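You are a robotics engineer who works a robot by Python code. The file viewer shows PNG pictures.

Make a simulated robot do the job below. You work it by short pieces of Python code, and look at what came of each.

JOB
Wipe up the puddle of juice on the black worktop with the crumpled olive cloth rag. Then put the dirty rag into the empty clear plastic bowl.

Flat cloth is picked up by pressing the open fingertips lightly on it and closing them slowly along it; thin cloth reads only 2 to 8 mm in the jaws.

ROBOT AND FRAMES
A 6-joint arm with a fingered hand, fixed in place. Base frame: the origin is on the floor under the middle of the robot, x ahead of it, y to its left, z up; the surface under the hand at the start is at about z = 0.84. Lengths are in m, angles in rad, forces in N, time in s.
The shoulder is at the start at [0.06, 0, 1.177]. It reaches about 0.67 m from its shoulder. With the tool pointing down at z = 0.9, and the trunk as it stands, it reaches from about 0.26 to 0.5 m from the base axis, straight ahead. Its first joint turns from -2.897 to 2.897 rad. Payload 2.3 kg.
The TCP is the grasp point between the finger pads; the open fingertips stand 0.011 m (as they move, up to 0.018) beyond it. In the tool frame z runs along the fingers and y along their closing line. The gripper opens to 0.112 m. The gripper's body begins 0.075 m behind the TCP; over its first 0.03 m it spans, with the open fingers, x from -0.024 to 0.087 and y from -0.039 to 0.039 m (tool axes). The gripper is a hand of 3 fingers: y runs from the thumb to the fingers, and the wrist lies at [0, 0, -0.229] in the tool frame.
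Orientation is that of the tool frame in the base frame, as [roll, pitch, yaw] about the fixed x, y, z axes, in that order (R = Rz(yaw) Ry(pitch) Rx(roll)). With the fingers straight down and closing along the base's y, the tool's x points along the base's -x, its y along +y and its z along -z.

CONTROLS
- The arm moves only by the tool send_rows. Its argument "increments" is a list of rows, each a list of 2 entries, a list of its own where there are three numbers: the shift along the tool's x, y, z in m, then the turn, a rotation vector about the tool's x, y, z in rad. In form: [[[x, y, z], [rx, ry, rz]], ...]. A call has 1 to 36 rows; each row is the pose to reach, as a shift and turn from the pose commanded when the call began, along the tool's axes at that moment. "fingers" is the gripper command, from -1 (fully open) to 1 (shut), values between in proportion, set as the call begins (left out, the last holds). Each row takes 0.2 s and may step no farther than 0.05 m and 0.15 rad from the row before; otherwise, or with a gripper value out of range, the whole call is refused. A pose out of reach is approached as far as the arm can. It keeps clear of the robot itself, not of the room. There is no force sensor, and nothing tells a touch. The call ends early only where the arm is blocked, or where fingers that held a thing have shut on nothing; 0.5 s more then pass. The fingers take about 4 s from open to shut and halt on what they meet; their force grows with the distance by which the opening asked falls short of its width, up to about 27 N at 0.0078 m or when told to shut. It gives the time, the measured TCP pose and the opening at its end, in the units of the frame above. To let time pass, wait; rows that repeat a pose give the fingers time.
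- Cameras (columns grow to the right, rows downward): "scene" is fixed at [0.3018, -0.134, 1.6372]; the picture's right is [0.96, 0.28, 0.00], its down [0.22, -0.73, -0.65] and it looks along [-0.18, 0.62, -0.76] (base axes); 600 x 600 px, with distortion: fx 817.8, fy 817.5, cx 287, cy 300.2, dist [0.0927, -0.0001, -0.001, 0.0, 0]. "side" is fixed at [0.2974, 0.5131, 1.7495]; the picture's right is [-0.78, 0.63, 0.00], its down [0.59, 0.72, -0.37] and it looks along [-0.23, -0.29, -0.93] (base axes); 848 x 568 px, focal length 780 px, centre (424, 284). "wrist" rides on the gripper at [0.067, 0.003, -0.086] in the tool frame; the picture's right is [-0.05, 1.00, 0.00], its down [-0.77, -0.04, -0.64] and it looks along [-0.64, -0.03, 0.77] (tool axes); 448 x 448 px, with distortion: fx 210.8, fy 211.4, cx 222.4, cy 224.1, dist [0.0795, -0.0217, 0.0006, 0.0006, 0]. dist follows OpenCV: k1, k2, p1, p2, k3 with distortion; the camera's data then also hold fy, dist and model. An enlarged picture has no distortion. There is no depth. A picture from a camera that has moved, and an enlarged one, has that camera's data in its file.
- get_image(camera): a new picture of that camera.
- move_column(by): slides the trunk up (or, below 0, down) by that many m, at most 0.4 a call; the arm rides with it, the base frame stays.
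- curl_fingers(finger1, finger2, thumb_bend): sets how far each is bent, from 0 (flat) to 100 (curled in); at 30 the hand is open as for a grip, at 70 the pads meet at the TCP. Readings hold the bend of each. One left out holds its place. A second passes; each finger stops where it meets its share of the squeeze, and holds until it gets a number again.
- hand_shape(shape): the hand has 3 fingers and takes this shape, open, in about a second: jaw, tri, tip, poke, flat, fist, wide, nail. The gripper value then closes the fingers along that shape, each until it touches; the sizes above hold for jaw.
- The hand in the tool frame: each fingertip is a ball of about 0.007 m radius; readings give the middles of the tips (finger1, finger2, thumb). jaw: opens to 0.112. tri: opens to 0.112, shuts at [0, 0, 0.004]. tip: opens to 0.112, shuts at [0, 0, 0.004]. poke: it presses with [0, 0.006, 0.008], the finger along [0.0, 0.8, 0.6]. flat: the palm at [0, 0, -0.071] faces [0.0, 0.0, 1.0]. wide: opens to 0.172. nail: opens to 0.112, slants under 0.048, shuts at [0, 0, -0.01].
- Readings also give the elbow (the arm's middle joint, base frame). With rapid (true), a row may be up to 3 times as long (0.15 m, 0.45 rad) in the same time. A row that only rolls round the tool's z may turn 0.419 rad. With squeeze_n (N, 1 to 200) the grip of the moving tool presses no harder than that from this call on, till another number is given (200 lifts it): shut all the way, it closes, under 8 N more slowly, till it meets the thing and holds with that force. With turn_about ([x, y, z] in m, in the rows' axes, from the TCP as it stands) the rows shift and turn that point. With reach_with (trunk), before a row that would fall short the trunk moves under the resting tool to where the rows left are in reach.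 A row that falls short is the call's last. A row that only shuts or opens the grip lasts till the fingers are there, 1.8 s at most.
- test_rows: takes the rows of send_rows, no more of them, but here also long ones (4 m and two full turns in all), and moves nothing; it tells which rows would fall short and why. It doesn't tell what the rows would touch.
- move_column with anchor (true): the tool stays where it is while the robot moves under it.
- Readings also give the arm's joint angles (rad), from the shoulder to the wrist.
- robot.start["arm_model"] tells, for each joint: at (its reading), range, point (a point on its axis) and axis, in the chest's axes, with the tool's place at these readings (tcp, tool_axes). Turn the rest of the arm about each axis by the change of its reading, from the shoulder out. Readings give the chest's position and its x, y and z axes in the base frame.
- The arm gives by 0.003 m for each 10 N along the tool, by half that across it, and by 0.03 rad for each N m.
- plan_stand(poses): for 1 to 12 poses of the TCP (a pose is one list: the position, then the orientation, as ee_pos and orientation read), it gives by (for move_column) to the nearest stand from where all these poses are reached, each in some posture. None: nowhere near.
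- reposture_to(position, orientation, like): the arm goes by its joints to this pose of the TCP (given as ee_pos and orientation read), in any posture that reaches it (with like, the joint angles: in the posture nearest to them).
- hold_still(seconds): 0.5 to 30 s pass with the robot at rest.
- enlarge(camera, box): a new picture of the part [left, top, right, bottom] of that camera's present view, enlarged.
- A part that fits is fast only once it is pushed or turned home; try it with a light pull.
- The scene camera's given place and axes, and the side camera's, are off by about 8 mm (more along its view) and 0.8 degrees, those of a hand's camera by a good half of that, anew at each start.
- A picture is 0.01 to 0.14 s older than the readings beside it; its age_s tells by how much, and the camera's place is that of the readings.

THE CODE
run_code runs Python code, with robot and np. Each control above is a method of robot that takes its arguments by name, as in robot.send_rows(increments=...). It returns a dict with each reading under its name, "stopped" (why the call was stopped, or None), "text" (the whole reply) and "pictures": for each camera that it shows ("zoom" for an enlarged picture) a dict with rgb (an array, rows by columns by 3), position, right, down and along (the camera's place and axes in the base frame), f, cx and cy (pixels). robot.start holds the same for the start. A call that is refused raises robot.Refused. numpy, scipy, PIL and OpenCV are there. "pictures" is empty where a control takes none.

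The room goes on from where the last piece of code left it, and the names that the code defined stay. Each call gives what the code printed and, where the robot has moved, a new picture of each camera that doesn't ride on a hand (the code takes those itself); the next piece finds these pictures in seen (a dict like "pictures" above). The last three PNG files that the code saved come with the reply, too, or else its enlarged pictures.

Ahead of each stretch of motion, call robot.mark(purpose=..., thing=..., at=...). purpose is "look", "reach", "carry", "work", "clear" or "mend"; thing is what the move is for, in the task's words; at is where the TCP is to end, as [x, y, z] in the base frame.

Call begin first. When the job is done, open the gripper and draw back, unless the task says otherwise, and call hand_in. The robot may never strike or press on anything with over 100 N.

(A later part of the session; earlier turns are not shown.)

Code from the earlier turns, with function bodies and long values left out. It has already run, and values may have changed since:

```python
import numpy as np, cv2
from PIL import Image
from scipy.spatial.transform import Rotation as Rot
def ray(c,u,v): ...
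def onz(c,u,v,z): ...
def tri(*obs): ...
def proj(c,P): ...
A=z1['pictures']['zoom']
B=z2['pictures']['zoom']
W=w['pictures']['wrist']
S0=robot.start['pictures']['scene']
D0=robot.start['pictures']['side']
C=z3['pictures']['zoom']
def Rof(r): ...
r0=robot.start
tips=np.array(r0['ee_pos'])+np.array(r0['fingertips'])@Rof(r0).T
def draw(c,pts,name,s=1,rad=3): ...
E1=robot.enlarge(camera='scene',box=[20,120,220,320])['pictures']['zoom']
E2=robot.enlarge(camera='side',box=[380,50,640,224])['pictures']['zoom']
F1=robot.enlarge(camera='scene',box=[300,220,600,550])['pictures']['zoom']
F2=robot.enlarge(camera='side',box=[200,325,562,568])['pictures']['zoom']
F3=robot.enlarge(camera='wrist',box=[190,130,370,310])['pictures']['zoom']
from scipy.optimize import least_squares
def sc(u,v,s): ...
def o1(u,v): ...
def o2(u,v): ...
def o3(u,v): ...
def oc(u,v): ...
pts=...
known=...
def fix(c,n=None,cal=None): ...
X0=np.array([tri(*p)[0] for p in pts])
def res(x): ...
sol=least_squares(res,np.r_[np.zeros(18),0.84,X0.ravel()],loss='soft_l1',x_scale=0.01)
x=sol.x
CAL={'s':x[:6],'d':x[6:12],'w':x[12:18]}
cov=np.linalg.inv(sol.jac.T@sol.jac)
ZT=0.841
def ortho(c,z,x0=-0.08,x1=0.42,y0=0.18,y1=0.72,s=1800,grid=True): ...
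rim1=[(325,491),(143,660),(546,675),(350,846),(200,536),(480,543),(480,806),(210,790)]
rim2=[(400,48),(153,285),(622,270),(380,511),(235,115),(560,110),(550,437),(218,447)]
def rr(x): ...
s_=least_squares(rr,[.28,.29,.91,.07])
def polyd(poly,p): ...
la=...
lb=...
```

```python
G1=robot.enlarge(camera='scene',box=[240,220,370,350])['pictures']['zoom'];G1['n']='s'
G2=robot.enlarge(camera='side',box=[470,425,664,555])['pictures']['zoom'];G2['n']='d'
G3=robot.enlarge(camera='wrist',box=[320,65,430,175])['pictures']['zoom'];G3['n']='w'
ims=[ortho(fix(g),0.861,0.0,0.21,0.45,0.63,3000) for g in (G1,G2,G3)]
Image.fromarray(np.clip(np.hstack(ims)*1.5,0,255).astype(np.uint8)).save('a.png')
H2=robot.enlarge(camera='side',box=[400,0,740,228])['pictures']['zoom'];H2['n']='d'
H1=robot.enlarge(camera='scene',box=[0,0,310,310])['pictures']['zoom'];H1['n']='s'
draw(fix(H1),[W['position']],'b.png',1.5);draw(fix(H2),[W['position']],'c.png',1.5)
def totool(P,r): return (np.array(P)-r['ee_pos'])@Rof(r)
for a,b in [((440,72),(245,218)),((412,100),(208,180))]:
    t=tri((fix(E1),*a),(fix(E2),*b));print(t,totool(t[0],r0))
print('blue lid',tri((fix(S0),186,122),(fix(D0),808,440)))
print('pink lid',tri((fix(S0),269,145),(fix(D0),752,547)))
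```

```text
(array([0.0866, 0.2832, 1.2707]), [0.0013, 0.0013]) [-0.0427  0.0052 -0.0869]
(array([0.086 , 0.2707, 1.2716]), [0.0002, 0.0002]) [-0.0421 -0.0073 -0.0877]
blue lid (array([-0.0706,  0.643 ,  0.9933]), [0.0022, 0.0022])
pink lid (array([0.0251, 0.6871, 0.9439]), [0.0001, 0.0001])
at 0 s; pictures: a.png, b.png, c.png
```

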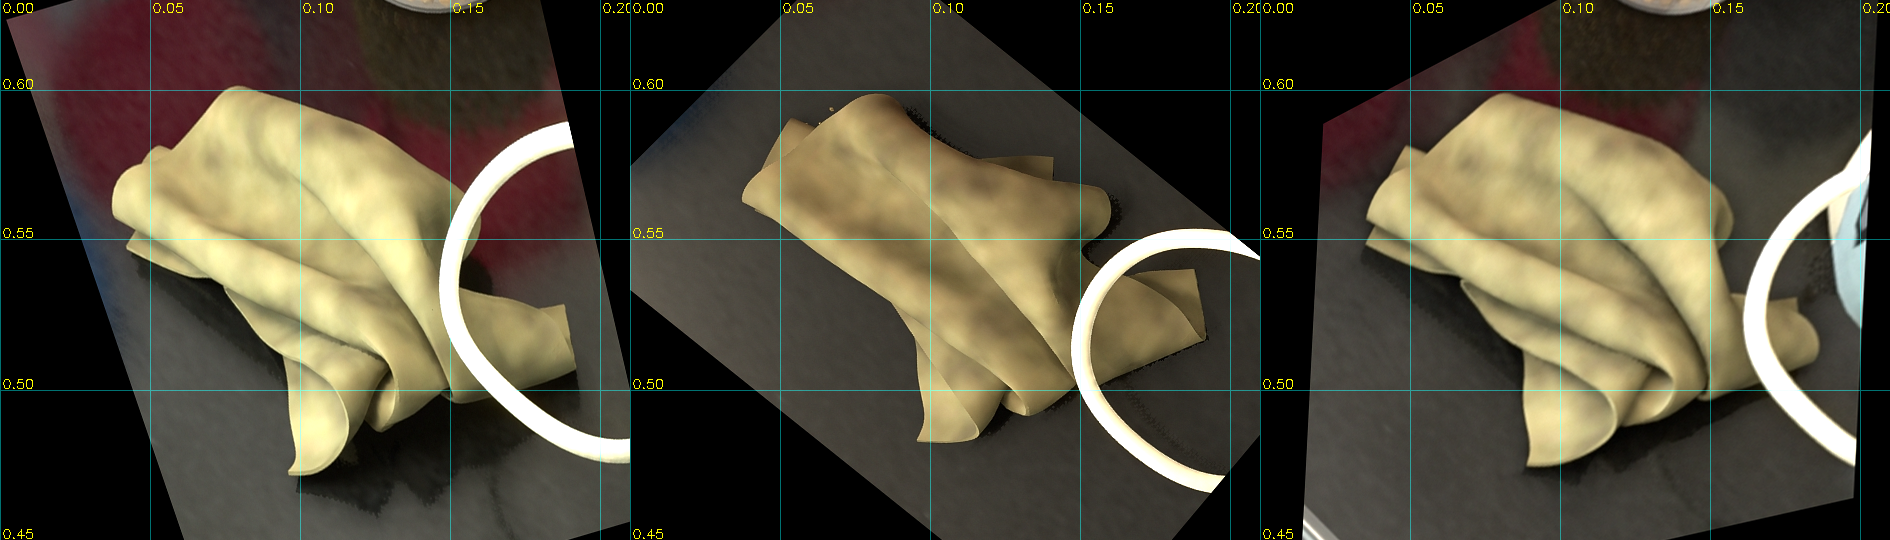

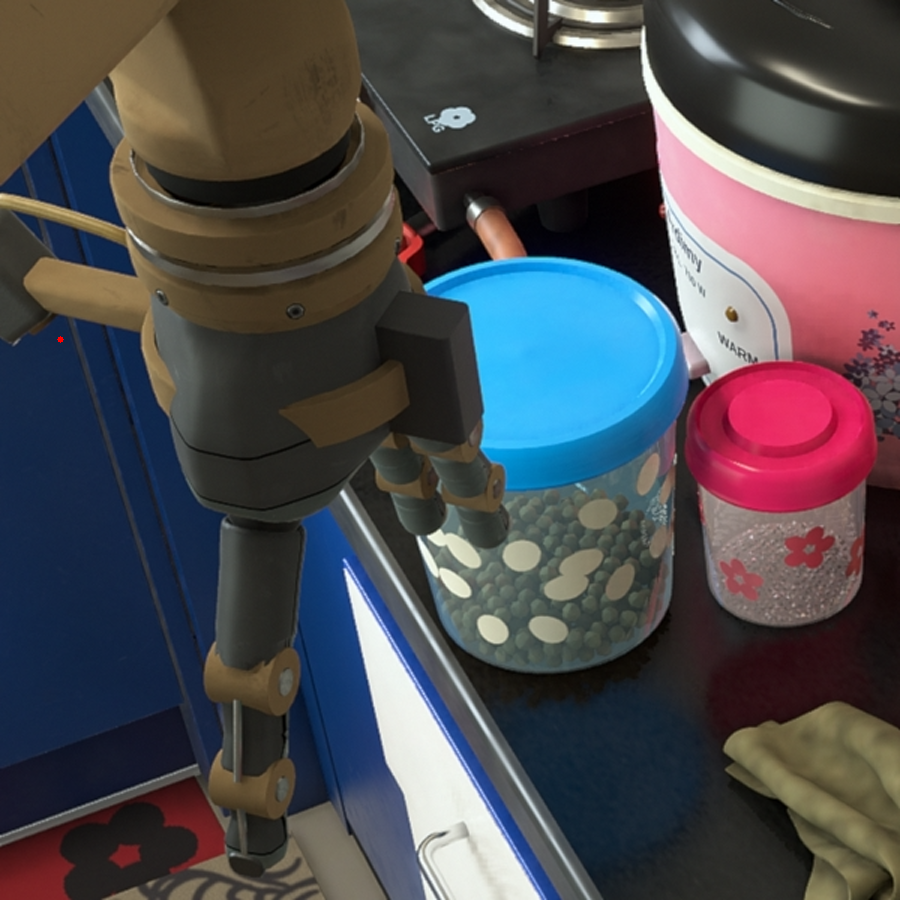

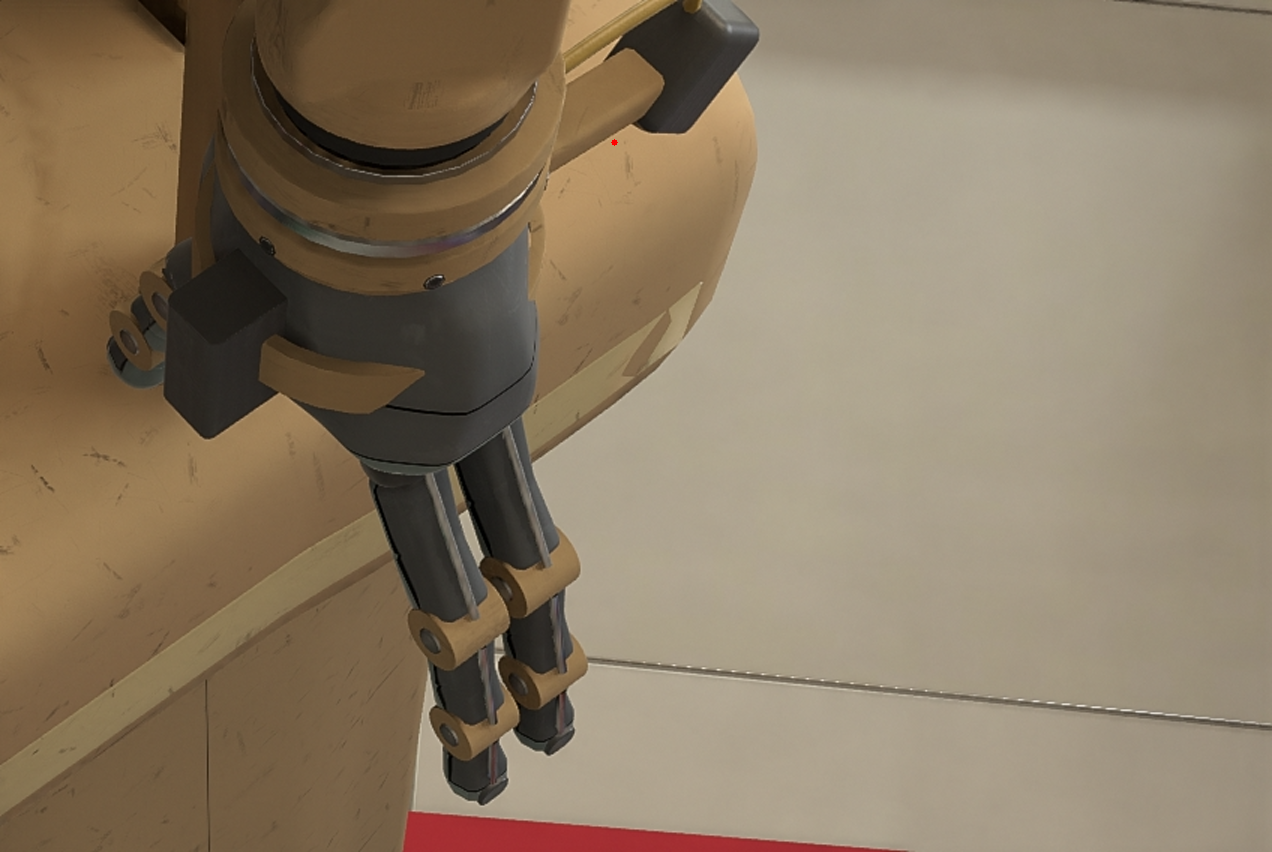

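```python
for nm,a,b in [('th mid',(237,347),(205,100)),('th dist',(233,457),(178,134)),('f2 mid',(435,97),(434,396)),('f2 dist',(455,145),(456,478))]:
    t=tri((fix(E1),*a),(fix(E2),*b));print(nm,t[1],totool(t[0],r0))
cord=np.array([[0.245,0.50,0.865],[0.2221,0.4776,0.869],[0.2046,0.4691,0.875],[0.1863,0.4729,0.879],[0.1694,0.4845,0.883],[0.1567,0.5012,0.885],[0.1542,0.5198,0.887],[0.163,0.5372,0.889],[0.1808,0.5481,0.895],[0.2004,0.5482,0.901],[0.2247,0.539,0.909]])
cordp=np.vstack([np.linspace(a,b,6) for a,b in zip(cord[:-1],cord[1:])])
draw(fix(C),cord,'a.png',2)
def Rg(phi,th,ro=0):
    phi,th,ro=np.radians([phi,th,ro])
    y=np.array([np.cos(phi),np.sin(phi),0]);z=np.array([0,0,-1.]);x=np.cross(y,z)
    return np.stack([x,y,z],1)@Rot.from_rotvec([0,th,0]).as_matrix()@Rot.from_rotvec([-ro,0,0]).as_matrix()
def segd(P,a,b):
    a=np.array(a);b=np.array(b);t=np.clip((P-a)@(b-a)/((b-a)@(b-a)),0,1);return np.linalg.norm(P-a-t[:,None]*(b-a),axis=1)
def boxd(P,lo,hi): return np.linalg.norm(np.maximum(0,np.maximum(np.array(lo)-P,P-np.array(hi))),axis=1)
def tipz(wd): return 0.011-0.007*((wd-0.056)/0.056)**2
def handd(Pw,p,R,wd):
    P=(Pw-p)@R;h=wd/2+.007;d=[]
    for x_,s in ((.01,1),(-.01,1),(0,-1)):
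        mid=(x_,s*(0.025+0.38*h),-0.035)
        d.append(segd(P,(x_,s*.022,-.075),mid)-.012);d.append(segd(P,mid,(x_,s*h,tipz(wd)-.004))-.012)
    d.append(boxd(P,(-.024,-.039,-.116),(.024,.039,-.073)));d.append(boxd(P,(-.046,-.012,-.135),(0,.012,-.085)))
    d.append(boxd(P,(0,-.02,-.125),(.1,.02,-.075)));d.append(segd(P,(0,0,-.14),(0,0,-.24))-.045)
    return np.min(d)
SH=np.array([0.0603,0.001])
for cx_,cy_ in [(0.10,0.54),(0.092,0.545),(0.09,0.555),(0.085,0.55)]:
  for phi in (0,10,20,30,40):
    for ro in (4,8):
        for th in np.arange(15,60,.5):
            R=Rg(phi,th,ro);p=np.array([cx_,cy_,ZT+.02]);wr=p-.229*R[:,2]
            if np.linalg.norm(wr[:2]-SH)<.436:break
        print(cx_,cy_,'phi',phi,'ro',ro,'th',th,'cord gap %.3f'%(handd(cordp,p,R,.08)-.0035),wr)
```

```text
th mid [0.0013, 0.0013] [-0.0081 -0.0491 -0.0402]
th dist [0.0011, 0.0011] [-0.0071 -0.0599 -0.0132]
f2 mid [0.0012, 0.0012] [-0.0182  0.0478 -0.0404]
f2 dist [0.0007, 0.0007] [-0.0167  0.059  -0.0147]
0.1 0.54 phi 0 ro 4 th 27.0 cord gap -0.002 [0.084  0.4363 1.0645]
0.1 0.54 phi 0 ro 8 th 27.5 cord gap -0.001 [0.0681 0.4353 1.0621]
0.1 0.54 phi 10 ro 4 th 27.5 cord gap -0.005 [0.1026 0.4333 1.0636]
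0.1 0.54 phi 10 ro 8 th 26.5 cord gap -0.004 [0.0862 0.4348 1.0639]
0.1 0.54 phi 20 ro 4 th 28.5 cord gap -0.005 [0.1223 0.4321 1.0618]
0.1 0.54 phi 20 ro 8 th 26.5 cord gap -0.003 [0.1047 0.434  1.0639]
0.1 0.54 phi 30 ro 4 th 32.0 cord gap -0.004 [0.1467 0.4272 1.0547]
0.1 0.54 phi 30 ro 8 th 28.0 cord gap -0.001 [0.1256 0.4319 1.0612]
0.1 0.54 phi 40 ro 4 th 39.0 cord gap -0.006 [0.1802 0.4196 1.0385]
0.1 0.54 phi 40 ro 8 th 32.5 cord gap -0.001 [0.1539 0.4262 1.0523]
0.092 0.545 phi 0 ro 4 th 28.5 cord gap 0.006 [0.076  0.436  1.0618]
0.092 0.545 phi 0 ro 8 th 28.5 cord gap 0.007 [0.0601 0.4368 1.0603]
0.092 0.545 phi 10 ro 4 th 28.5 cord gap 0.003 [0.0952 0.4349 1.0618]
0.092 0.545 phi 10 ro 8 th 27.5 cord gap 0.005 [0.0788 0.4363 1.0621]
0.092 0.545 phi 20 ro 4 th 30.0 cord gap 0.004 [0.1161 0.4322 1.0588]
0.092 0.545 phi 20 ro 8 th 28.0 cord gap 0.006 [0.0985 0.4341 1.0612]
0.092 0.545 phi 30 ro 4 th 33.0 cord gap 0.005 [0.1404 0.4293 1.0526]
0.092 0.545 phi 30 ro 8 th 29.5 cord gap 0.007 [0.1202 0.4324 1.0584]
0.092 0.545 phi 40 ro 4 th 40.5 cord gap 0.002 [0.1751 0.4211 1.0347]
0.092 0.545 phi 40 ro 8 th 34.0 cord gap 0.007 [0.1491 0.4274 1.049 ]
0.09 0.555 phi 0 ro 4 th 31.5 cord gap 0.009 [0.074  0.4356 1.0558]
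0.09 0.555 phi 0 ro 8 th 31.5 cord gap 0.011 [0.0581 0.4365 1.0544]
0.09 0.555 phi 10 ro 4 th 31.5 cord gap 0.008 [0.095  0.4347 1.0558]
0.09 0.555 phi 10 ro 8 th 30.5 cord gap 0.010 [0.0786 0.4361 1.0564]
0.09 0.555 phi 20 ro 4 th 33.0 cord gap 0.009 [0.1175 0.4326 1.0526]
0.09 0.555 phi 20 ro 8 th 31.0 cord gap 0.011 [0.1    0.4343 1.0554]
0.09 0.555 phi 30 ro 4 th 37.0 cord gap 0.009 [0.1449 0.428  1.0434]
0.09 0.555 phi 30 ro 8 th 33.0 cord gap 0.012 [0.1242 0.4321 1.0512]
0.09 0.555 phi 40 ro 4 th 46.0 cord gap 0.003 [0.1834 0.4188 1.0197]
0.09 0.555 phi 40 ro 8 th 39.0 cord gap 0.010 [0.1573 0.4252 1.0372]
0.085 0.55 phi 0 ro 4 th 30.0 cord gap 0.013 [0.069  0.4358 1.0588]
0.085 0.55 phi 0 ro 8 th 30.0 cord gap 0.015 [0.0531 0.4366 1.0574]
0.085 0.55 phi 10 ro 4 th 30.0 cord gap 0.011 [0.0891 0.4347 1.0588]
0.085 0.55 phi 10 ro 8 th 29.0 cord gap 0.013 [0.0727 0.4362 1.0593]
0.085 0.55 phi 20 ro 4 th 31.0 cord gap 0.012 [0.1102 0.434  1.0568]
0.085 0.55 phi 20 ro 8 th 29.0 cord gap 0.014 [0.0927 0.4358 1.0593]
0.085 0.55 phi 30 ro 4 th 34.5 cord gap 0.012 [0.1359 0.43   1.0493]
0.085 0.55 phi 30 ro 8 th 31.0 cord gap 0.015 [0.1158 0.4329 1.0554]
0.085 0.55 phi 40 ro 4 th 42.0 cord gap 0.009 [0.171  0.4226 1.0308]
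0.085 0.55 phi 40 ro 8 th 35.5 cord gap 0.015 [0.1452 0.4286 1.0456]
at 0 s; pictures: a.png
```

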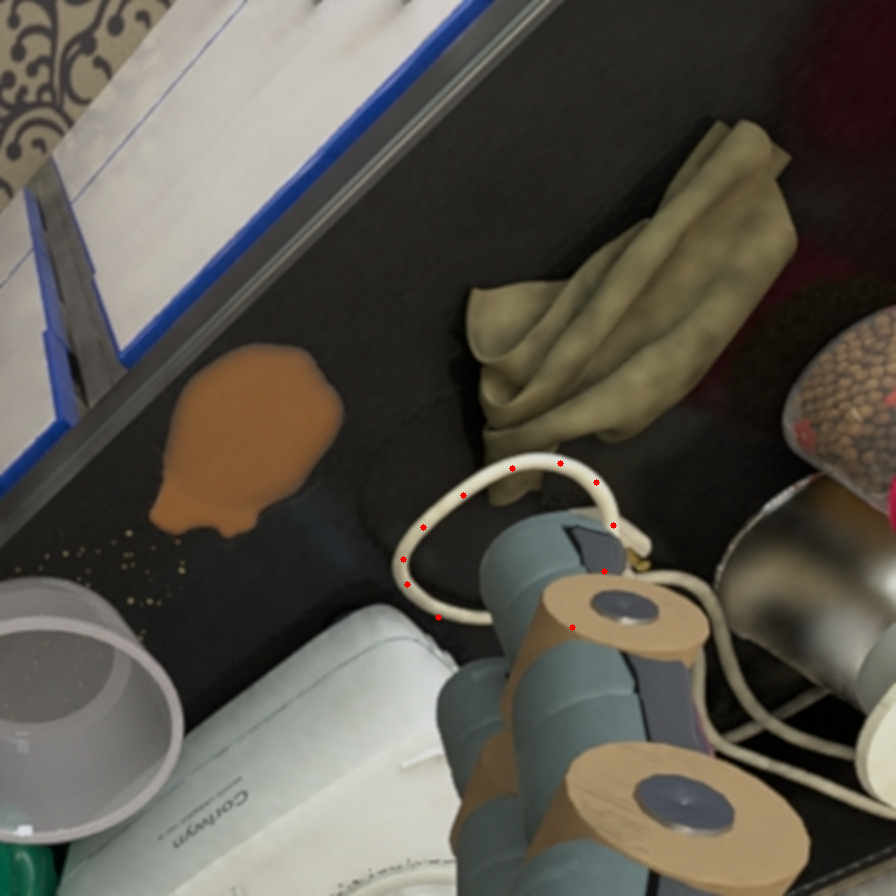

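```python
def pose(p,R): return [float(v) for v in p]+[float(v) for v in Rot.from_matrix(R).as_euler('xyz')]
RG=Rg(30,34,5);PG=np.array([0.088,0.55,ZT+.016])
RW=Rg(45,15,0)
print(robot.plan_stand(poses=[pose(PG,RG)])['text'])
print(robot.plan_stand(poses=[pose(PG,RG),pose([.15,.40,.86],RW),pose([.278,.293,1.03],Rg(45,0)),pose([.278,.293,.93],Rg(45,0))])['text'])
def rows_for(poses,cur):
    p0,R0=cur
    return [[[float(v) for v in R0.T@(np.array(p)-p0)],[float(v) for v in Rot.from_matrix(R0.T@R).as_rotvec()]] for p,R in poses]
CUR=(np.array(r0['ee_pos']),Rof(r0))
print(robot.test_rows(increments=rows_for([(PG-.07*RG[:,2],RG),(PG,RG)],CUR))['text'])
```

```text
by: None
by: None
would fall short: row 2 (row 2: the arm is stretched; short by 0.015 m and 0.0 rad; the last pose is in reach with the trunk moved by -0.05 m; with reach_with the robot looks for a place from which the rows are in reach)
fingertips at the last pose, as now bent (base frame): [[0.14, 0.588, 0.864], [0.149, 0.573, 0.853], [0.034, 0.523, 0.85]]
at 0 s; pictures: scene, side
```

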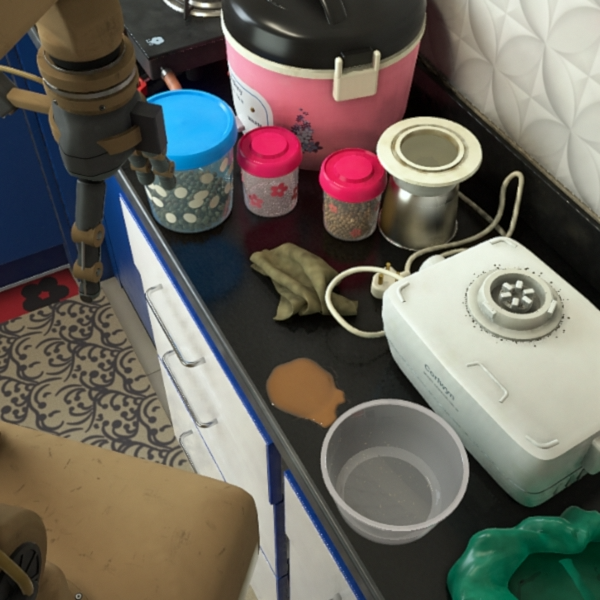

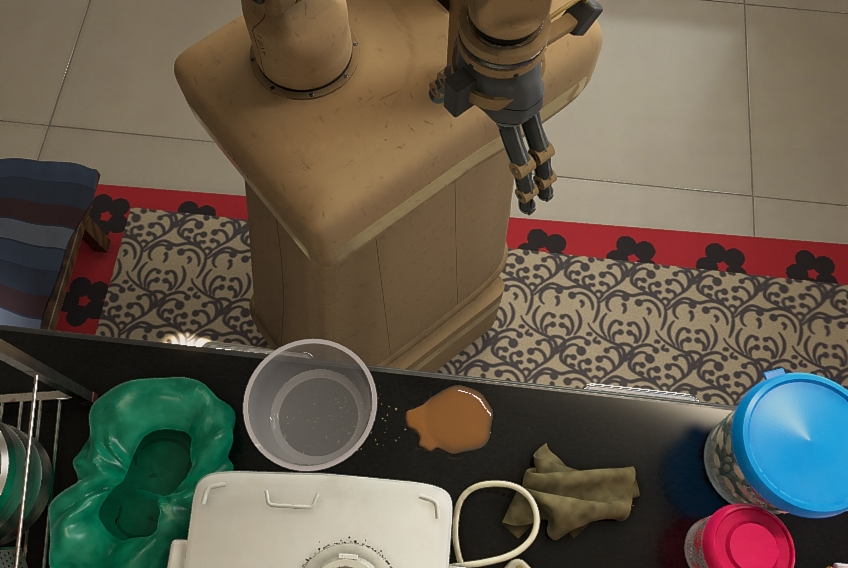

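```python
print('plate corner',tri((fix(S0),250,497),(fix(D0),325,255),(fix(W),168,208)))
AM=r0['arm_model']
def fk(q,chest):
    R=np.eye(3);t=np.zeros(3);P=[]
    for i in range(7):
        pt=np.array(AM['point'][i]);P.append(R@pt+t)
        if i==2: continue
        a=np.array(AM['axis'][i]);Ri=Rot.from_rotvec(a/np.linalg.norm(a)*(q[i]-AM['at'][i])).as_matrix()
        t=t+R@(pt-Ri@pt);R=R@Ri
    Ca=np.array(r0['chest axes']).T
    return Ca@(R@np.array(AM['tcp'])+t)+chest,Ca@R@np.array(AM['tool_axes']).T,np.array(P)@Ca.T+chest
def ik(p,R,q0,chest):
    def f(q):
        a,b,_=fk(q,chest);return np.r_[a-p,.2*Rot.from_matrix(R.T@b).as_rotvec(),1e-4*(q-q0)]
    s=least_squares(f,q0);return s.x,np.linalg.norm(s.fun[:6])
from scipy.interpolate import CubicSpline, PchipInterpolator
def path(keys,v=0.025,w_=0.09,ease=True,nmin=2):
    P=np.array([k[0] for k in keys],float);R0=keys[0][1]
    V=np.array([Rot.from_matrix(R0.T@k[1]).as_rotvec() for k in keys])
    d=np.maximum(np.linalg.norm(np.diff(P,axis=0),axis=1)/v,np.linalg.norm(np.diff(V,axis=0),axis=1)/w_)+1e-6
    s=np.r_[0,np.cumsum(d)];sp=PchipInterpolator(s,np.hstack([P,V]))
    n=max(nmin,int(np.ceil(s[-1]))+(2 if ease else 0))
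    wt=np.ones(n)
    if ease and n>=4: wt[[0,-1]]=.33;wt[[1,-2]]=.72
    ss=np.cumsum(wt)/wt.sum()*s[-1]
    return [(x[:3],R0@Rot.from_rotvec(x[3:]).as_matrix()) for x in sp(ss)]
ch=np.array(r0['chest position'])+[0,0,-.11]
PRE=PG-.075*RG[:,2]+[-.008,0,.005]
pp=path([(CUR[0]+[0,0,-.11],CUR[1]),(PRE,RG)])+path([(PRE,RG),(PG,RG)])+[([.12,.44,.88],Rg(45,20)),([.15,.40,.86],Rg(45,20)),([.15,.40,.86],Rg(45,0)),([.15,.40,1.03],Rg(45,10)),([.278,.293,1.03],Rg(45,0)),([.278,.293,.92],Rg(45,0))]
q=np.array(r0['joint angles'])
for p,R in pp:
    q,e=ik(np.array(p),R,q,ch);print(np.array(p),q.round(2),round(e,4),round(handd(cordp,np.array(p),R,.082)-.0035,3))
```

```text
plate corner (array([0.1722, 0.1843, 0.9846]), [0.0039, 0.0073, 0.0061])
[0.045  0.2833 1.0704] [-1.62  0.17  0.    1.49 -0.54  1.78 -0.48] 0.0 0.248
[0.0476 0.2952 1.0627] [-1.59  0.2   0.    1.49 -0.49  1.72 -0.44] 0.0 0.235
[0.0513 0.3117 1.0521] [-1.55  0.24  0.    1.48 -0.42  1.63 -0.37] 0.0 0.216
[0.0549 0.3282 1.0415] [-1.52  0.28  0.    1.47 -0.35  1.54 -0.31] 0.0 0.198
[0.0586 0.3447 1.0308] [-1.49  0.33  0.    1.46 -0.28  1.46 -0.24] 0.0 0.179
[0.0622 0.3612 1.0202] [-1.46  0.38  0.    1.45 -0.21  1.38 -0.18] 0.0 0.162
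[0.0659 0.3777 1.0096] [-1.44  0.43  0.    1.44 -0.14  1.3  -0.13] 0.0 0.144
[0.0695 0.3942 0.9989] [-1.42  0.48  0.    1.42 -0.08  1.22 -0.07] 0.0 0.127
[0.0732 0.4107 0.9883] [-1.4   0.53  0.    1.4  -0.01  1.14 -0.02] 0.0 0.109
[0.0768 0.4272 0.9776] [-1.39  0.58  0.    1.38  0.05  1.07  0.04] 0.0 0.092
[0.0805 0.4437 0.967 ] [-1.38  0.64  0.    1.35  0.12  0.99  0.09] 0.0 0.076
[0.0841 0.4602 0.9564] [-1.37  0.7   0.    1.32  0.18  0.92  0.14] 0.0 0.06
[0.0878 0.4767 0.9457] [-1.37  0.76  0.    1.28  0.24  0.86  0.19] 0.0 0.046
[0.0914 0.4932 0.9351] [-1.37  0.82  0.    1.23  0.3   0.79  0.25] 0.0 0.031
[0.094  0.5051 0.9275] [-1.36  0.87  0.    1.19  0.34  0.75  0.29] 0.0 0.022
[0.0952 0.5105 0.9239] [-1.36  0.9   0.    1.17  0.36  0.73  0.3 ] 0.0 0.018
[0.0946 0.5137 0.9186] [-1.37  0.92  0.    1.14  0.36  0.73  0.31] 0.0 0.015
[0.0934 0.5207 0.9068] [-1.37  0.98  0.    1.08  0.35  0.73  0.32] 0.0 0.01
[0.0916 0.5303 0.8905] [-1.38  1.07  0.    0.98  0.34  0.73  0.34] 0.0 0.008
[0.0899 0.5399 0.8741] [-1.39  1.17  0.    0.86  0.31  0.76  0.36] 0.0 0.008
[0.0886 0.5468 0.8624] [-1.4   1.25  0.    0.74  0.27  0.79  0.39] 0.0 0.008
[0.088 0.55  0.857] [-1.4   1.3   0.    0.67  0.25  0.82  0.4 ] 0.0 0.009
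[0.12 0.44 0.88] [-1.28  0.95  0.    1.16  0.11  1.06 -0.01] 0.0 0.005
[0.15 0.4  0.86] [-1.17  0.87  0.    1.42  0.23  0.9  -0.18] 0.0 0.022
[0.15 0.4  0.86] [-1.35  1.01 -0.    1.07 -0.35  1.26  0.22] 0.0 0.02
[0.15 0.4  1.03] [-1.26  0.77  0.    0.73 -0.45  1.89 -0.12] 0.0 0.134
[0.278 0.293 1.03 ] [-0.93  0.59  0.    1.04 -0.58  1.83 -0.43] 0.0 0.21
[0.278 0.293 0.92 ] [-0.93  0.67 -0.    1.42 -0.34  1.24 -0.2 ] 0.0 0.148
at 0 s; pictures: none, as the robot has not moved
```

```python
def send(poses,**kw):
    global CUR,last
    last=robot.send_rows(increments=rows_for(poses,CUR),**kw)
    CUR=(np.array(poses[-1][0],float),poses[-1][1])
    print(last['text']);print('err',np.array(last['ee_pos'])-CUR[0],Rot.from_matrix(CUR[1].T@Rof(last)).as_rotvec())
    return last
def fv(wd): return float(1-2*wd/.112)
robot.mark(purpose='reach',thing='crumpled olive cloth rag',at=[float(v) for v in PG])
r=robot.move_column(by=-0.11);print(r['text'])
W1=robot.get_image(camera='wrist')['pictures']['wrist'];W1['n']='w'
W1z=robot.enlarge(camera='wrist',box=[248,110,448,310])['pictures']['zoom'];W1z['n']='w'
CUR=(np.array(r['ee_pos']),Rof(r))
pp=path([CUR,(PRE,RG)],v=.03,w_=.11)
t=robot.test_rows(increments=rows_for(pp,CUR));print(t['text'])
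if r['stopped'] is None and 'row ' not in t['text'].split('\n')[0]:
    send(pp,fingers=fv(.082))
    W2=robot.get_image(camera='wrist')['pictures']['wrist'];W2['n']='w'
    draw(fix(W2),np.vstack([cord,[PG]]),'c.png',2)
```

```text
clock: 1.9
ee_pos: [0.0452, 0.2784, 1.0752]
orientation: [-3.14, 0.001, 3.141]
gripper_width: 0.1121
shape: jaw
bend: [30.0, 30.0, 30.0]
fingertips: [[0.0098, 0.0618, 0.0051], [-0.0106, 0.0624, 0.0048], [-0.0002, -0.0632, 0.0039]]
joint angles: [-1.621, 0.147, 0.0, 1.497, -0.567, 1.808, -0.517]
elbow: [0.0557, 0.0636, 1.2903]
trunk travel left (down, up): [-0.422, 0.168]
chest position: [-0.002, 0.0031, 1.0657]
chest axes: [[1.0, 0.0, 0.0012], [0.0, 1.0, -0.0018], [-0.0012, 0.0018, 1.0]]
every row is in reach
fingertips at the last pose, as now bent (base frame): [[0.146, 0.547, 0.929], [0.154, 0.533, 0.918], [0.039, 0.483, 0.915]]
at 2 s; pictures: scene, side, 022_zoom.png
```

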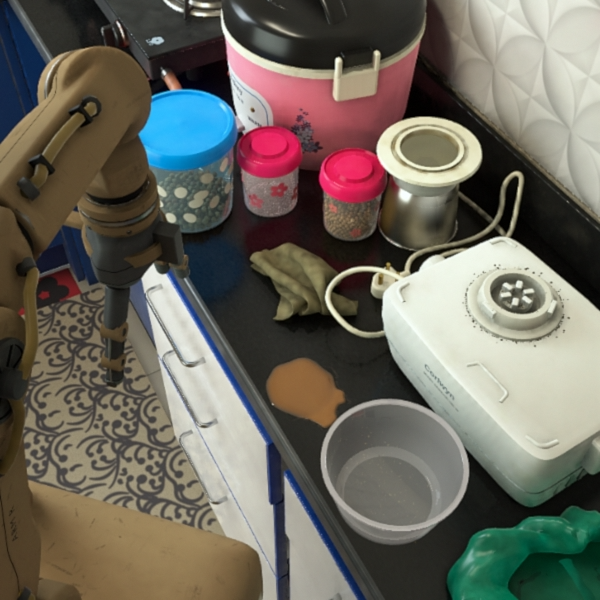

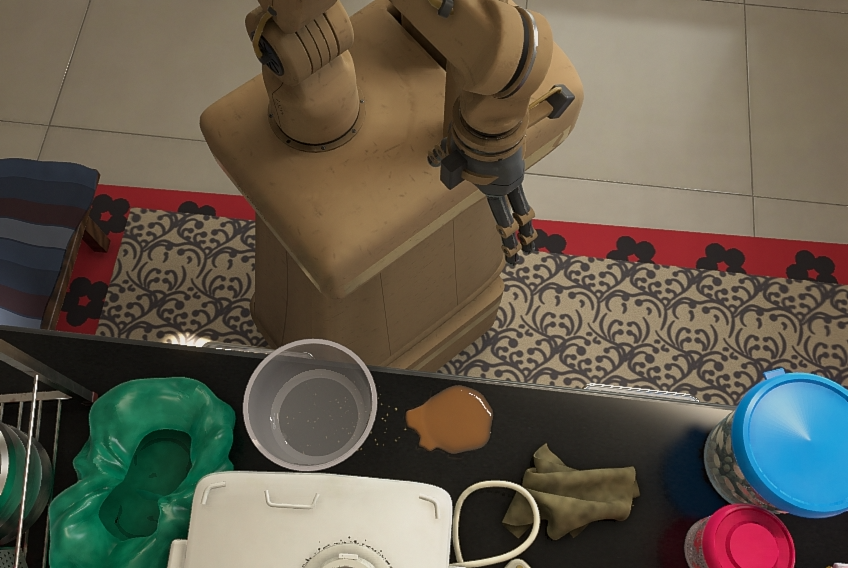

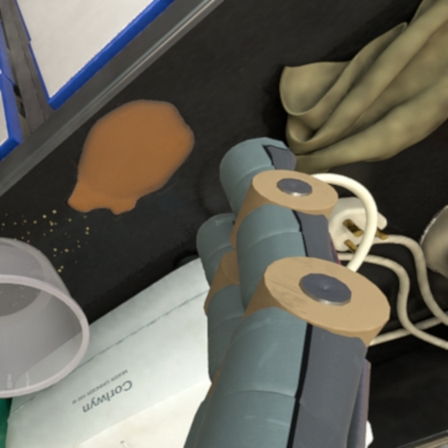

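```python
r1=r
J1=robot.enlarge(camera='scene',box=[50,210,240,400])['pictures']['zoom'];J1['n']='s'
J2=robot.enlarge(camera='side',box=[380,110,620,271])['pictures']['zoom'];J2['n']='d'
r2=send(pp,fingers=fv(.082))
def cam(n):
    c=robot.get_image(camera=n)['pictures'][n];c['n']={'scene':'s','side':'d','wrist':'w'}[n];return c
def zoom(n,box):
    c=robot.enlarge(camera=n,box=box)['pictures']['zoom'];c['n']={'scene':'s','side':'d','wrist':'w'}[n];return c
def tipsw(r): return np.array(r['ee_pos'])+np.array(r['fingertips'])@Rof(r).T
W2=cam('wrist');K1=zoom('scene',[190,140,410,360]);K2=zoom('side',[420,380,700,568])
draw(fix(K1),tipsw(r2),'a.png',1.5);draw(fix(K2),tipsw(r2),'b.png',1.5)
draw(fix(W2),np.vstack([cord,[PG],x[19:].reshape(-1,3)]),'c.png',2)
```

```text
clock: 5.7
ee_pos: [0.0953, 0.5077, 0.924]
orientation: [3.058, -0.595, 2.088]
gripper_width: 0.079
shape: jaw
bend: [41.0, 41.0, 42.0]
fingertips: [[0.0103, 0.0477, 0.0039], [-0.01, 0.0479, 0.0039], [0.0, -0.0491, 0.0026]]
joint angles: [-1.356, 0.883, 0.0, 1.192, 0.375, 0.728, 0.286]
elbow: [0.1037, 0.1929, 1.1901]
joints allow a turn about the tool's z of: [2.618, -3.316]
trunk travel left (down, up): [-0.422, 0.168]
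chest position: [0.0003, 0.0035, 1.0669]
chest axes: [[1.0, 0.0, 0.0009], [0.0, 1.0, -0.0024], [-0.0009, 0.0024, 1.0]]
err [ 0.0001 -0.0028  0.0001] [0.0001 0.0011 0.0054]
at 6 s; pictures: scene, side, a.png, b.png, c.png
```

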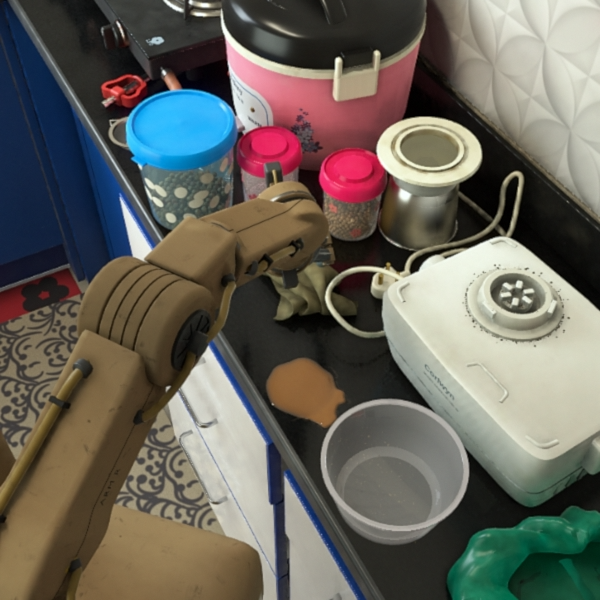

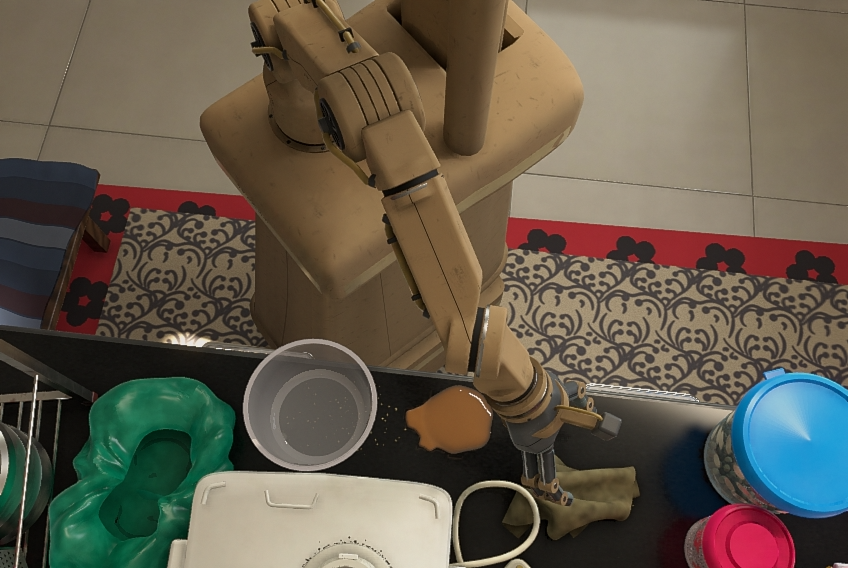

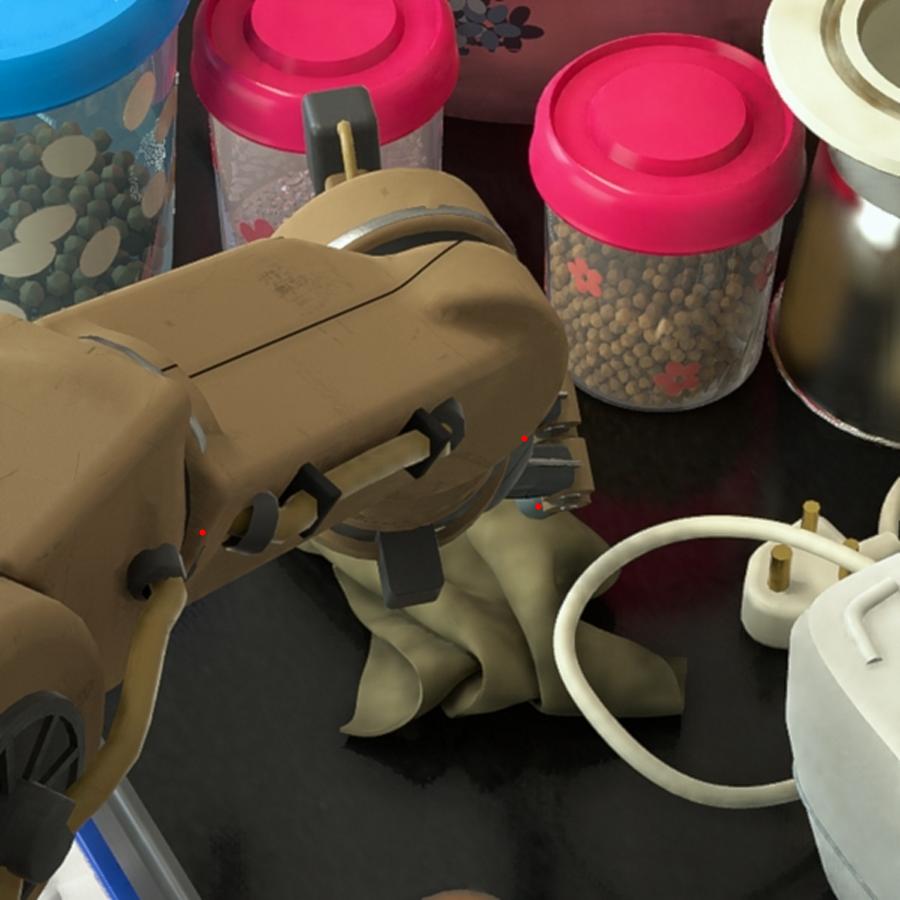

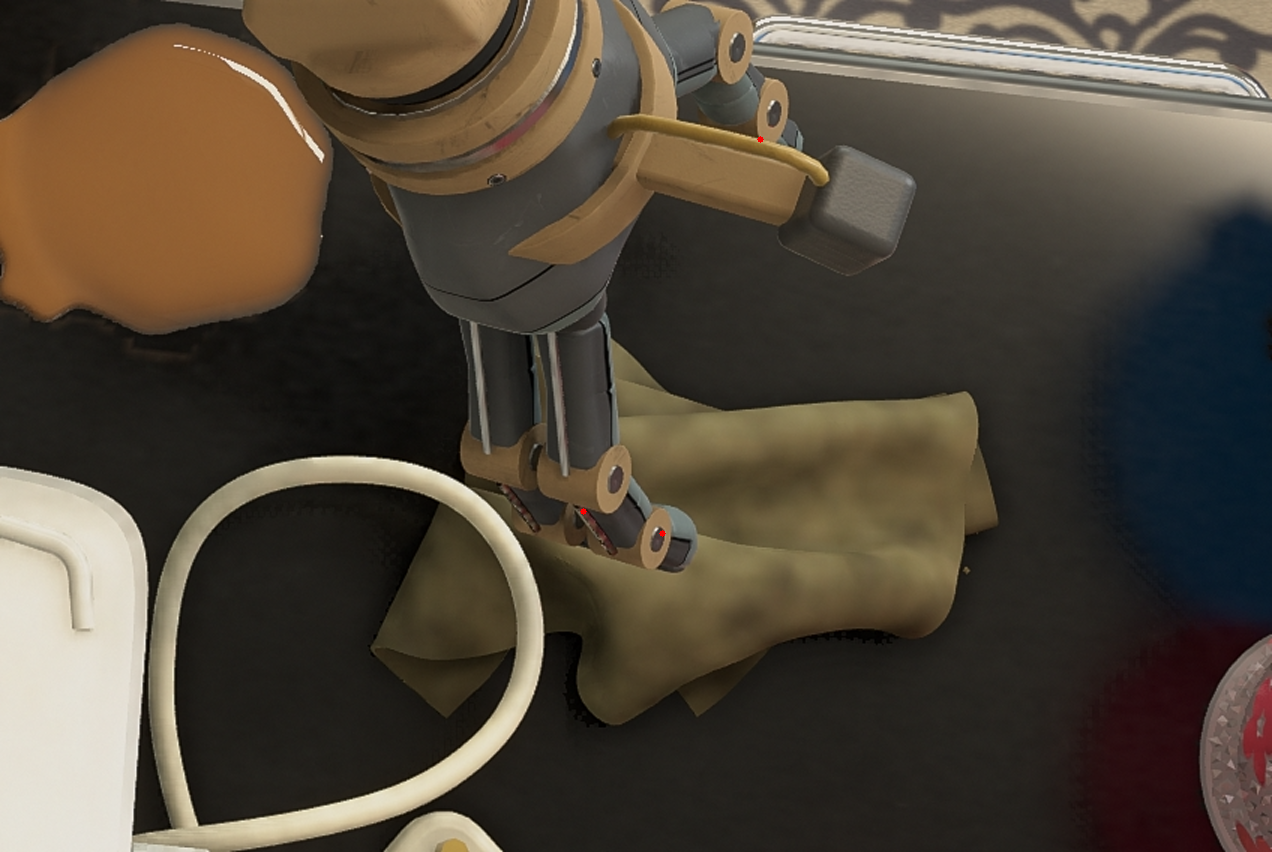

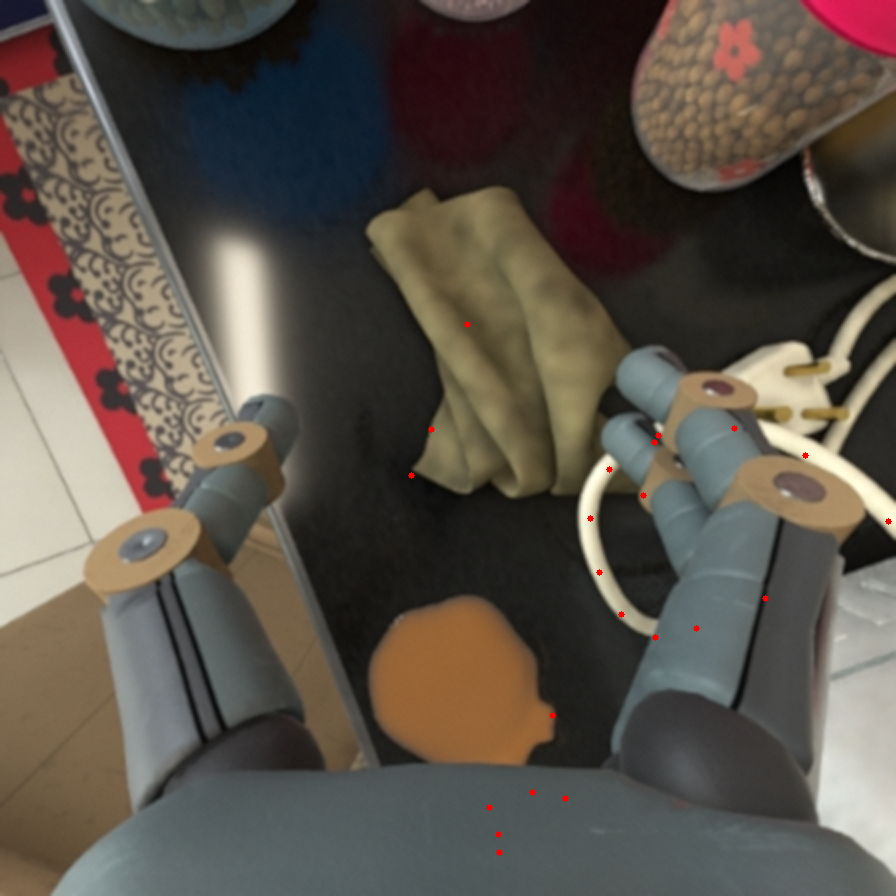

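```python
def ontool(c,u,v,r,xv):
    p,d=ray(c,u,v);p=totool(p,r);d=d@Rof(r);return p+d*(xv-p[0])/d[0]
for nm,uv,xv in [('f mid',(614,480),.0185),('f dist',(657,537),.017),('t mid',(737,45),.0082),('t dist',(773,113),.007)]: print(nm,ontool(fix(K2),*sc(*uv,1.5),r2,xv))
for nm,uv,xv in [('f mid',(799,487),.0185),('f dist',(716,388),.017),('t mid',(143,544),.0082),('t dist',(229,441),.007)]: print(nm,ontool(fix(W2),*sc(*uv,2),r2,xv))
W2z=zoom('wrist',[160,220,330,390])
def pudmask(c):
    hsv=cv2.cvtColor(cv2.GaussianBlur(c['rgb'],(3,3),0),cv2.COLOR_RGB2HSV);im=c['rgb'].astype(int)
    m=((hsv[...,0]<20)&(hsv[...,1]>45)&(hsv[...,2]>75)).astype(np.uint8)
    m=cv2.morphologyEx(m,cv2.MORPH_OPEN,np.ones((3,3)))
    n,l=cv2.connectedComponents(m);u,v=proj(fix(c),[.155,.397,ZT])[0].astype(int)
    cs,_=cv2.findContours((l==l[v,u]).astype(np.uint8),cv2.RETR_EXTERNAL,cv2.CHAIN_APPROX_NONE)
    return max(cs,key=len)[:,0].astype(float)
cons=[(c,pudmask(c)) for c in (A,B,C,W1z,W2z)]
obs=[]
for c,k in cons:
    P=np.array([onz(fix(c),u,v,ZT) for u,v in k]);M=cv2.moments((P[:,:2]*1000).astype(np.float32));cen=[M['m10']/M['m00']/1000,M['m01']/M['m00']/1000,ZT]
    print(c['n'],np.array(cen),M['m00']);obs.append((c,*proj(fix(c),cen)[0]))
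    if c is B: PUD=P
pts2=[list(p) for p in pts]+[obs]
pts2[10]+= [(W2,*sc(412,472,2)),(W1z,283,67)]
pts2[6]+=[(W1z,53,212)];pts2[7]+=[(W1z,88,220)];pts2[13]+=[(W1z,68,202)]
known2=known+[(K1,*sc(537,502,1.5),tipsw(r2)[1]),(K2,*sc(673,530,1.5),tipsw(r2)[0])]
def res2(x):
    cal={'s':x[:6],'d':x[6:12],'w':x[12:18]};X=x[19:].reshape(-1,3);r=[]
    for n,k in (('s',1),('d',1),('w',.55)): r+=list(cal[n]/(k*np.array([.005,.005,.008,.009,.009,.009])))
    for P,ob in zip(X,pts2):
        for c,u,v in ob: r+=list((proj(fix(c,cal=cal),P)[0]-[u,v])/c['f']/(0.003 if c['n']=='w' else 0.001))
    for c,u,v,P in known2: r+=list((proj(fix(c,cal=cal),P)[0]-[u,v])/c['f']/(0.015 if c['n']=='w' else 0.0025))
    for i in (6,7,8,9,13,14,16): r.append((X[i,2]-x[18]-0.0005)/0.001)
    r.append((x[18]-0.84)/0.008);return np.array(r)
sol2=least_squares(res2,np.r_[x,.155,.395,ZT],loss='soft_l1',x_scale=.01);x2=sol2.x
print(x2[:19],np.sqrt(np.diag(np.linalg.inv(sol2.jac.T@sol2.jac)))[18]);print((x2[19:-3]-x[19:]).reshape(-1,3)[10:13]);print(np.abs(sol2.fun).max())
```

```text
f mid [ 0.0185  0.0514 -0.0409]
f dist [ 0.017   0.0527 -0.0108]
t mid [ 0.0082 -0.0539 -0.0387]
t dist [ 0.007  -0.0514 -0.0092]
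f mid [ 0.0185  0.0536 -0.0385]
f dist [ 0.017   0.0566 -0.0083]
t mid [ 0.0082 -0.0529 -0.0377]
t dist [ 0.007  -0.0507 -0.0075]
s [0.158  0.3958 0.841 ] 5788.576914560865
d [0.158  0.3945 0.841 ] 5757.231002277113
w [0.1588 0.3945 0.841 ] 5627.603892192827
w [0.1586 0.3952 0.841 ] 5780.469113929896
w [0.156  0.3999 0.841 ] 5364.751916911919
[ 0.0007 -0.0059  0.0111 -0.0026 -0.0087 -0.001  -0.0034 -0.0026  0.0001 -0.0152  0.0022 -0.0079 -0.0008  0.0008 -0.0026 -0.0017 -0.0023 -0.0001
  0.8386] 0.002305472291900966
[[-0.0001  0.0014 -0.0028]
 [ 0.0004  0.002  -0.0028]
 [ 0.0004  0.0021 -0.0026]]
2.559114779230452
at 6 s; pictures: 032_zoom.png
```

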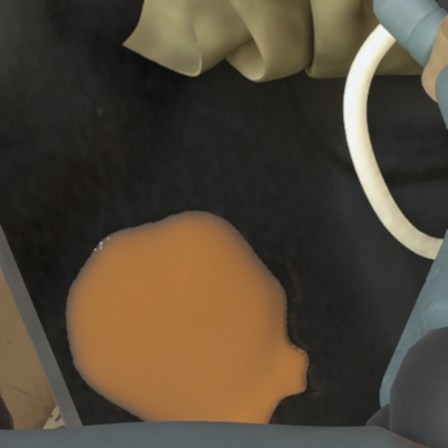

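```python
from scipy.spatial import cKDTree
k=cons[4][1];k=k[k[:,1]<412]
P=np.array([onz(fix(W2z),u,v,ZT) for u,v in k])[:,:2];T=cKDTree(PUD[:,:2]);c0=np.array([.158,.3945])
s_=least_squares(lambda a:T.query((P-c0-a[:2])*a[2]+c0)[0],[0,0,1],diff_step=None);print(s_.x,s_.fun.mean())
pts2[16][4]=(W2z,*proj(fix(W2z),[*(c0+s_.x[:2]),ZT])[0])
sol2=least_squares(res2,x2,loss='soft_l1',x_scale=.01);x2=sol2.x
print(x2[:19],np.sqrt(np.diag(np.linalg.inv(sol2.jac.T@sol2.jac)))[18]);dd=(x2[19:-3]-x[19:]).reshape(-1,3)[11];print(dd,np.abs(sol2.fun).max())
CAL={'s':x2[:6],'d':x2[6:12],'w':x2[12:18]};cordp2=cordp+dd
def handd(Pw,p,R,wd):
    P=(Pw-p)@R;h=wd/2+.007;d=[]
    for x_,s in ((.01,1),(-.01,1),(0,-1)):
        mid=(x_,s*(0.036+0.35*h),-0.039);di=(x_,s*(h+.005),-.01)
        d+=[segd(P,(x_,s*.024,-.072),mid)-.0115,segd(P,mid,di)-.0095,segd(P,di,(x_,s*h,.004))-.007]
    d.append(boxd(P,(-.024,-.039,-.116),(.024,.039,-.073)));d.append(boxd(P,(-.046,-.012,-.135),(0,.012,-.085)))
    d.append(boxd(P,(0,-.02,-.125),(.1,.02,-.075)));d.append(segd(P,(0,0,-.14),(0,0,-.24))-.04)
    return np.min(d)
ft=np.array(r2['fingertips'])
for cx_,cy_,phi,th,ro in [(.088,.55,30,34,5),(.084,.551,30,34,5),(.084,.553,34,36,5),(.083,.553,32,34.5,5)]:
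    R=Rg(phi,th,ro);p=np.array([cx_,cy_,.854]);wr=p-.229*R[:,2]
    print(cx_,cy_,phi,th,ro,'reach',np.linalg.norm(wr[:2]-[.0615,.0016]),'gap',[round(handd(cordp2,a,b,.082)-.0035,4) for a,b in path([CUR,(p-.04*R[:,2]+[-.003,0,0],R),(p,R)],v=.015)]);print(p+ft@R.T)
im=ortho(fix(G2),0.858,0.0,0.21,0.45,0.63,4000)
for t_ in p+ft@R.T: cv2.circle(im,(int(t_[0]*4000),int((.63-t_[1])*4000)),28,(255,0,0),2)
Image.fromarray(im).save('a.png')
```

```text
[0.0005 0.0028 0.9946] 0.00023040454239246262
[-0.     -0.0055  0.0119 -0.002  -0.0078 -0.001  -0.003  -0.0023  0.0008 -0.0145  0.0016 -0.0069 -0.0012  0.0011 -0.0017 -0.0022 -0.0013  0.001
  0.8402] 0.002090022195118741
[ 0.0007  0.0013 -0.0013] 2.4279172235956845
0.088 0.55 30 34 5 reach 0.4341251484659713 gap [np.float64(0.0222), np.float64(0.0162), np.float64(0.0101), np.float64(0.0049), np.float64(0.0034), np.float64(0.0008), np.float64(0.0019), np.float64(0.0038)]
[[0.1253 0.5812 0.86  ]
 [0.1338 0.5667 0.8486]
 [0.0439 0.529  0.8483]]
0.084 0.551 30 34 5 reach 0.4344577516258715 gap [np.float64(0.0226), np.float64(0.0176), np.float64(0.0121), np.float64(0.0084), np.float64(0.0075), np.float64(0.0047), np.float64(0.006), np.float64(0.0078)]
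[[0.1213 0.5822 0.86  ]
 [0.1298 0.5677 0.8486]
 [0.0399 0.53   0.8483]]
0.084 0.553 34 36 5 reach 0.43663985565957575 gap [np.float64(0.0225), np.float64(0.0175), np.float64(0.0117), np.float64(0.0085), np.float64(0.0071), np.float64(0.0045), np.float64(0.0073), np.float64(0.0093)]
[[0.1191 0.5865 0.8603]
 [0.1285 0.573  0.8484]
 [0.0414 0.5291 0.8484]]
0.083 0.553 32 34.5 5 reach 0.43738710070436515 gap [np.float64(0.0228), np.float64(0.0181), np.float64(0.0129), np.float64(0.0101), np.float64(0.0091), np.float64(0.0064), np.float64(0.0083), np.float64(0.0102)]
[[0.1192 0.5854 0.8601]
 [0.1282 0.5713 0.8486]
 [0.0396 0.5305 0.8483]]
at 6 s; pictures: a.png
```

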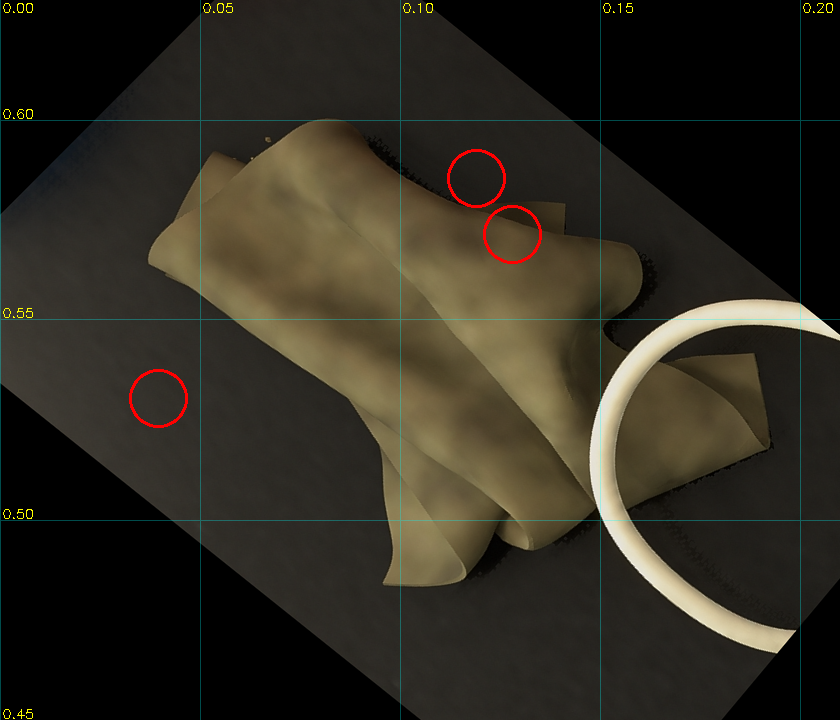

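```python
ZT=.840
RG=Rg(32,36,5);PG=np.array([.084,.554,.8565])
print('reach',np.linalg.norm((PG-.229*RG[:,2])[:2]-[.0615,.0016]))
best=None
for off in ([.005,-.02,.033],[0,-.012,.035],[-.002,-.006,.035]):
    pp=path([CUR,(PG+off,RG),(PG,RG)],v=.015)
    g=min(handd(cordp2,a,b,.082)-.0035 for a,b in path([CUR,(PG+off,RG),(PG,RG)],v=.004));print(off,g)
    if best is None or g>best[0]: best=(g,pp)
pp=[(p+[0,.002*(i+1)/len(best[1]),0],R) for i,(p,R) in enumerate(best[1])]
t=robot.test_rows(increments=rows_for(pp,CUR));print(t['text'])
if t['text'].startswith('every row') and best[0]>.005:
    robot.mark(purpose='reach',thing='crumpled olive cloth rag',at=[float(v) for v in PG])
    r3=send(pp);print(tipsw(r3))
    draw(cam('wrist'),[],'c.png',2);draw(zoom('side',[420,380,700,568]),[],'b.png',1.5)
```

```text
reach 0.4349126437827724
[0.005, -0.02, 0.033] 0.006662855424785365
[0, -0.012, 0.035] 0.008722533652801512
[-0.002, -0.006, 0.035] 0.00895112693848341
every row is in reach
fingertips at the last pose, as now bent (base frame): [[0.121, 0.587, 0.862], [0.13, 0.573, 0.85], [0.042, 0.533, 0.85]]
clock: 7.7
ee_pos: [0.0838, 0.5569, 0.8573]
orientation: [3.057, -0.629, 2.126]
gripper_width: 0.079
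shape: jaw
bend: [41.0, 41.0, 42.0]
fingertips: [[0.0103, 0.0477, 0.0039], [-0.01, 0.0479, 0.0039], [0.0, -0.0491, 0.0026]]
joint angles: [-1.388, 1.33, 0.0, 0.62, 0.316, 0.834, 0.319]
elbow: [0.1021, 0.2268, 1.0911]
joints allow a turn about the tool's z of: [2.618, -3.316]
trunk travel left (down, up): [-0.422, 0.168]
chest position: [0.0003, 0.0037, 1.0669]
chest axes: [[1.0, 0.0, 0.001], [0.0, 1.0, -0.0025], [-0.001, 0.0025, 1.0]]
err [-0.0002  0.0009  0.0008] [0.0007 0.0004 0.0027]
[[0.1201 0.5891 0.8635]
 [0.129  0.5753 0.8515]
 [0.0403 0.5346 0.8519]]
at 8 s; pictures: scene, side, c.png, b.png
```

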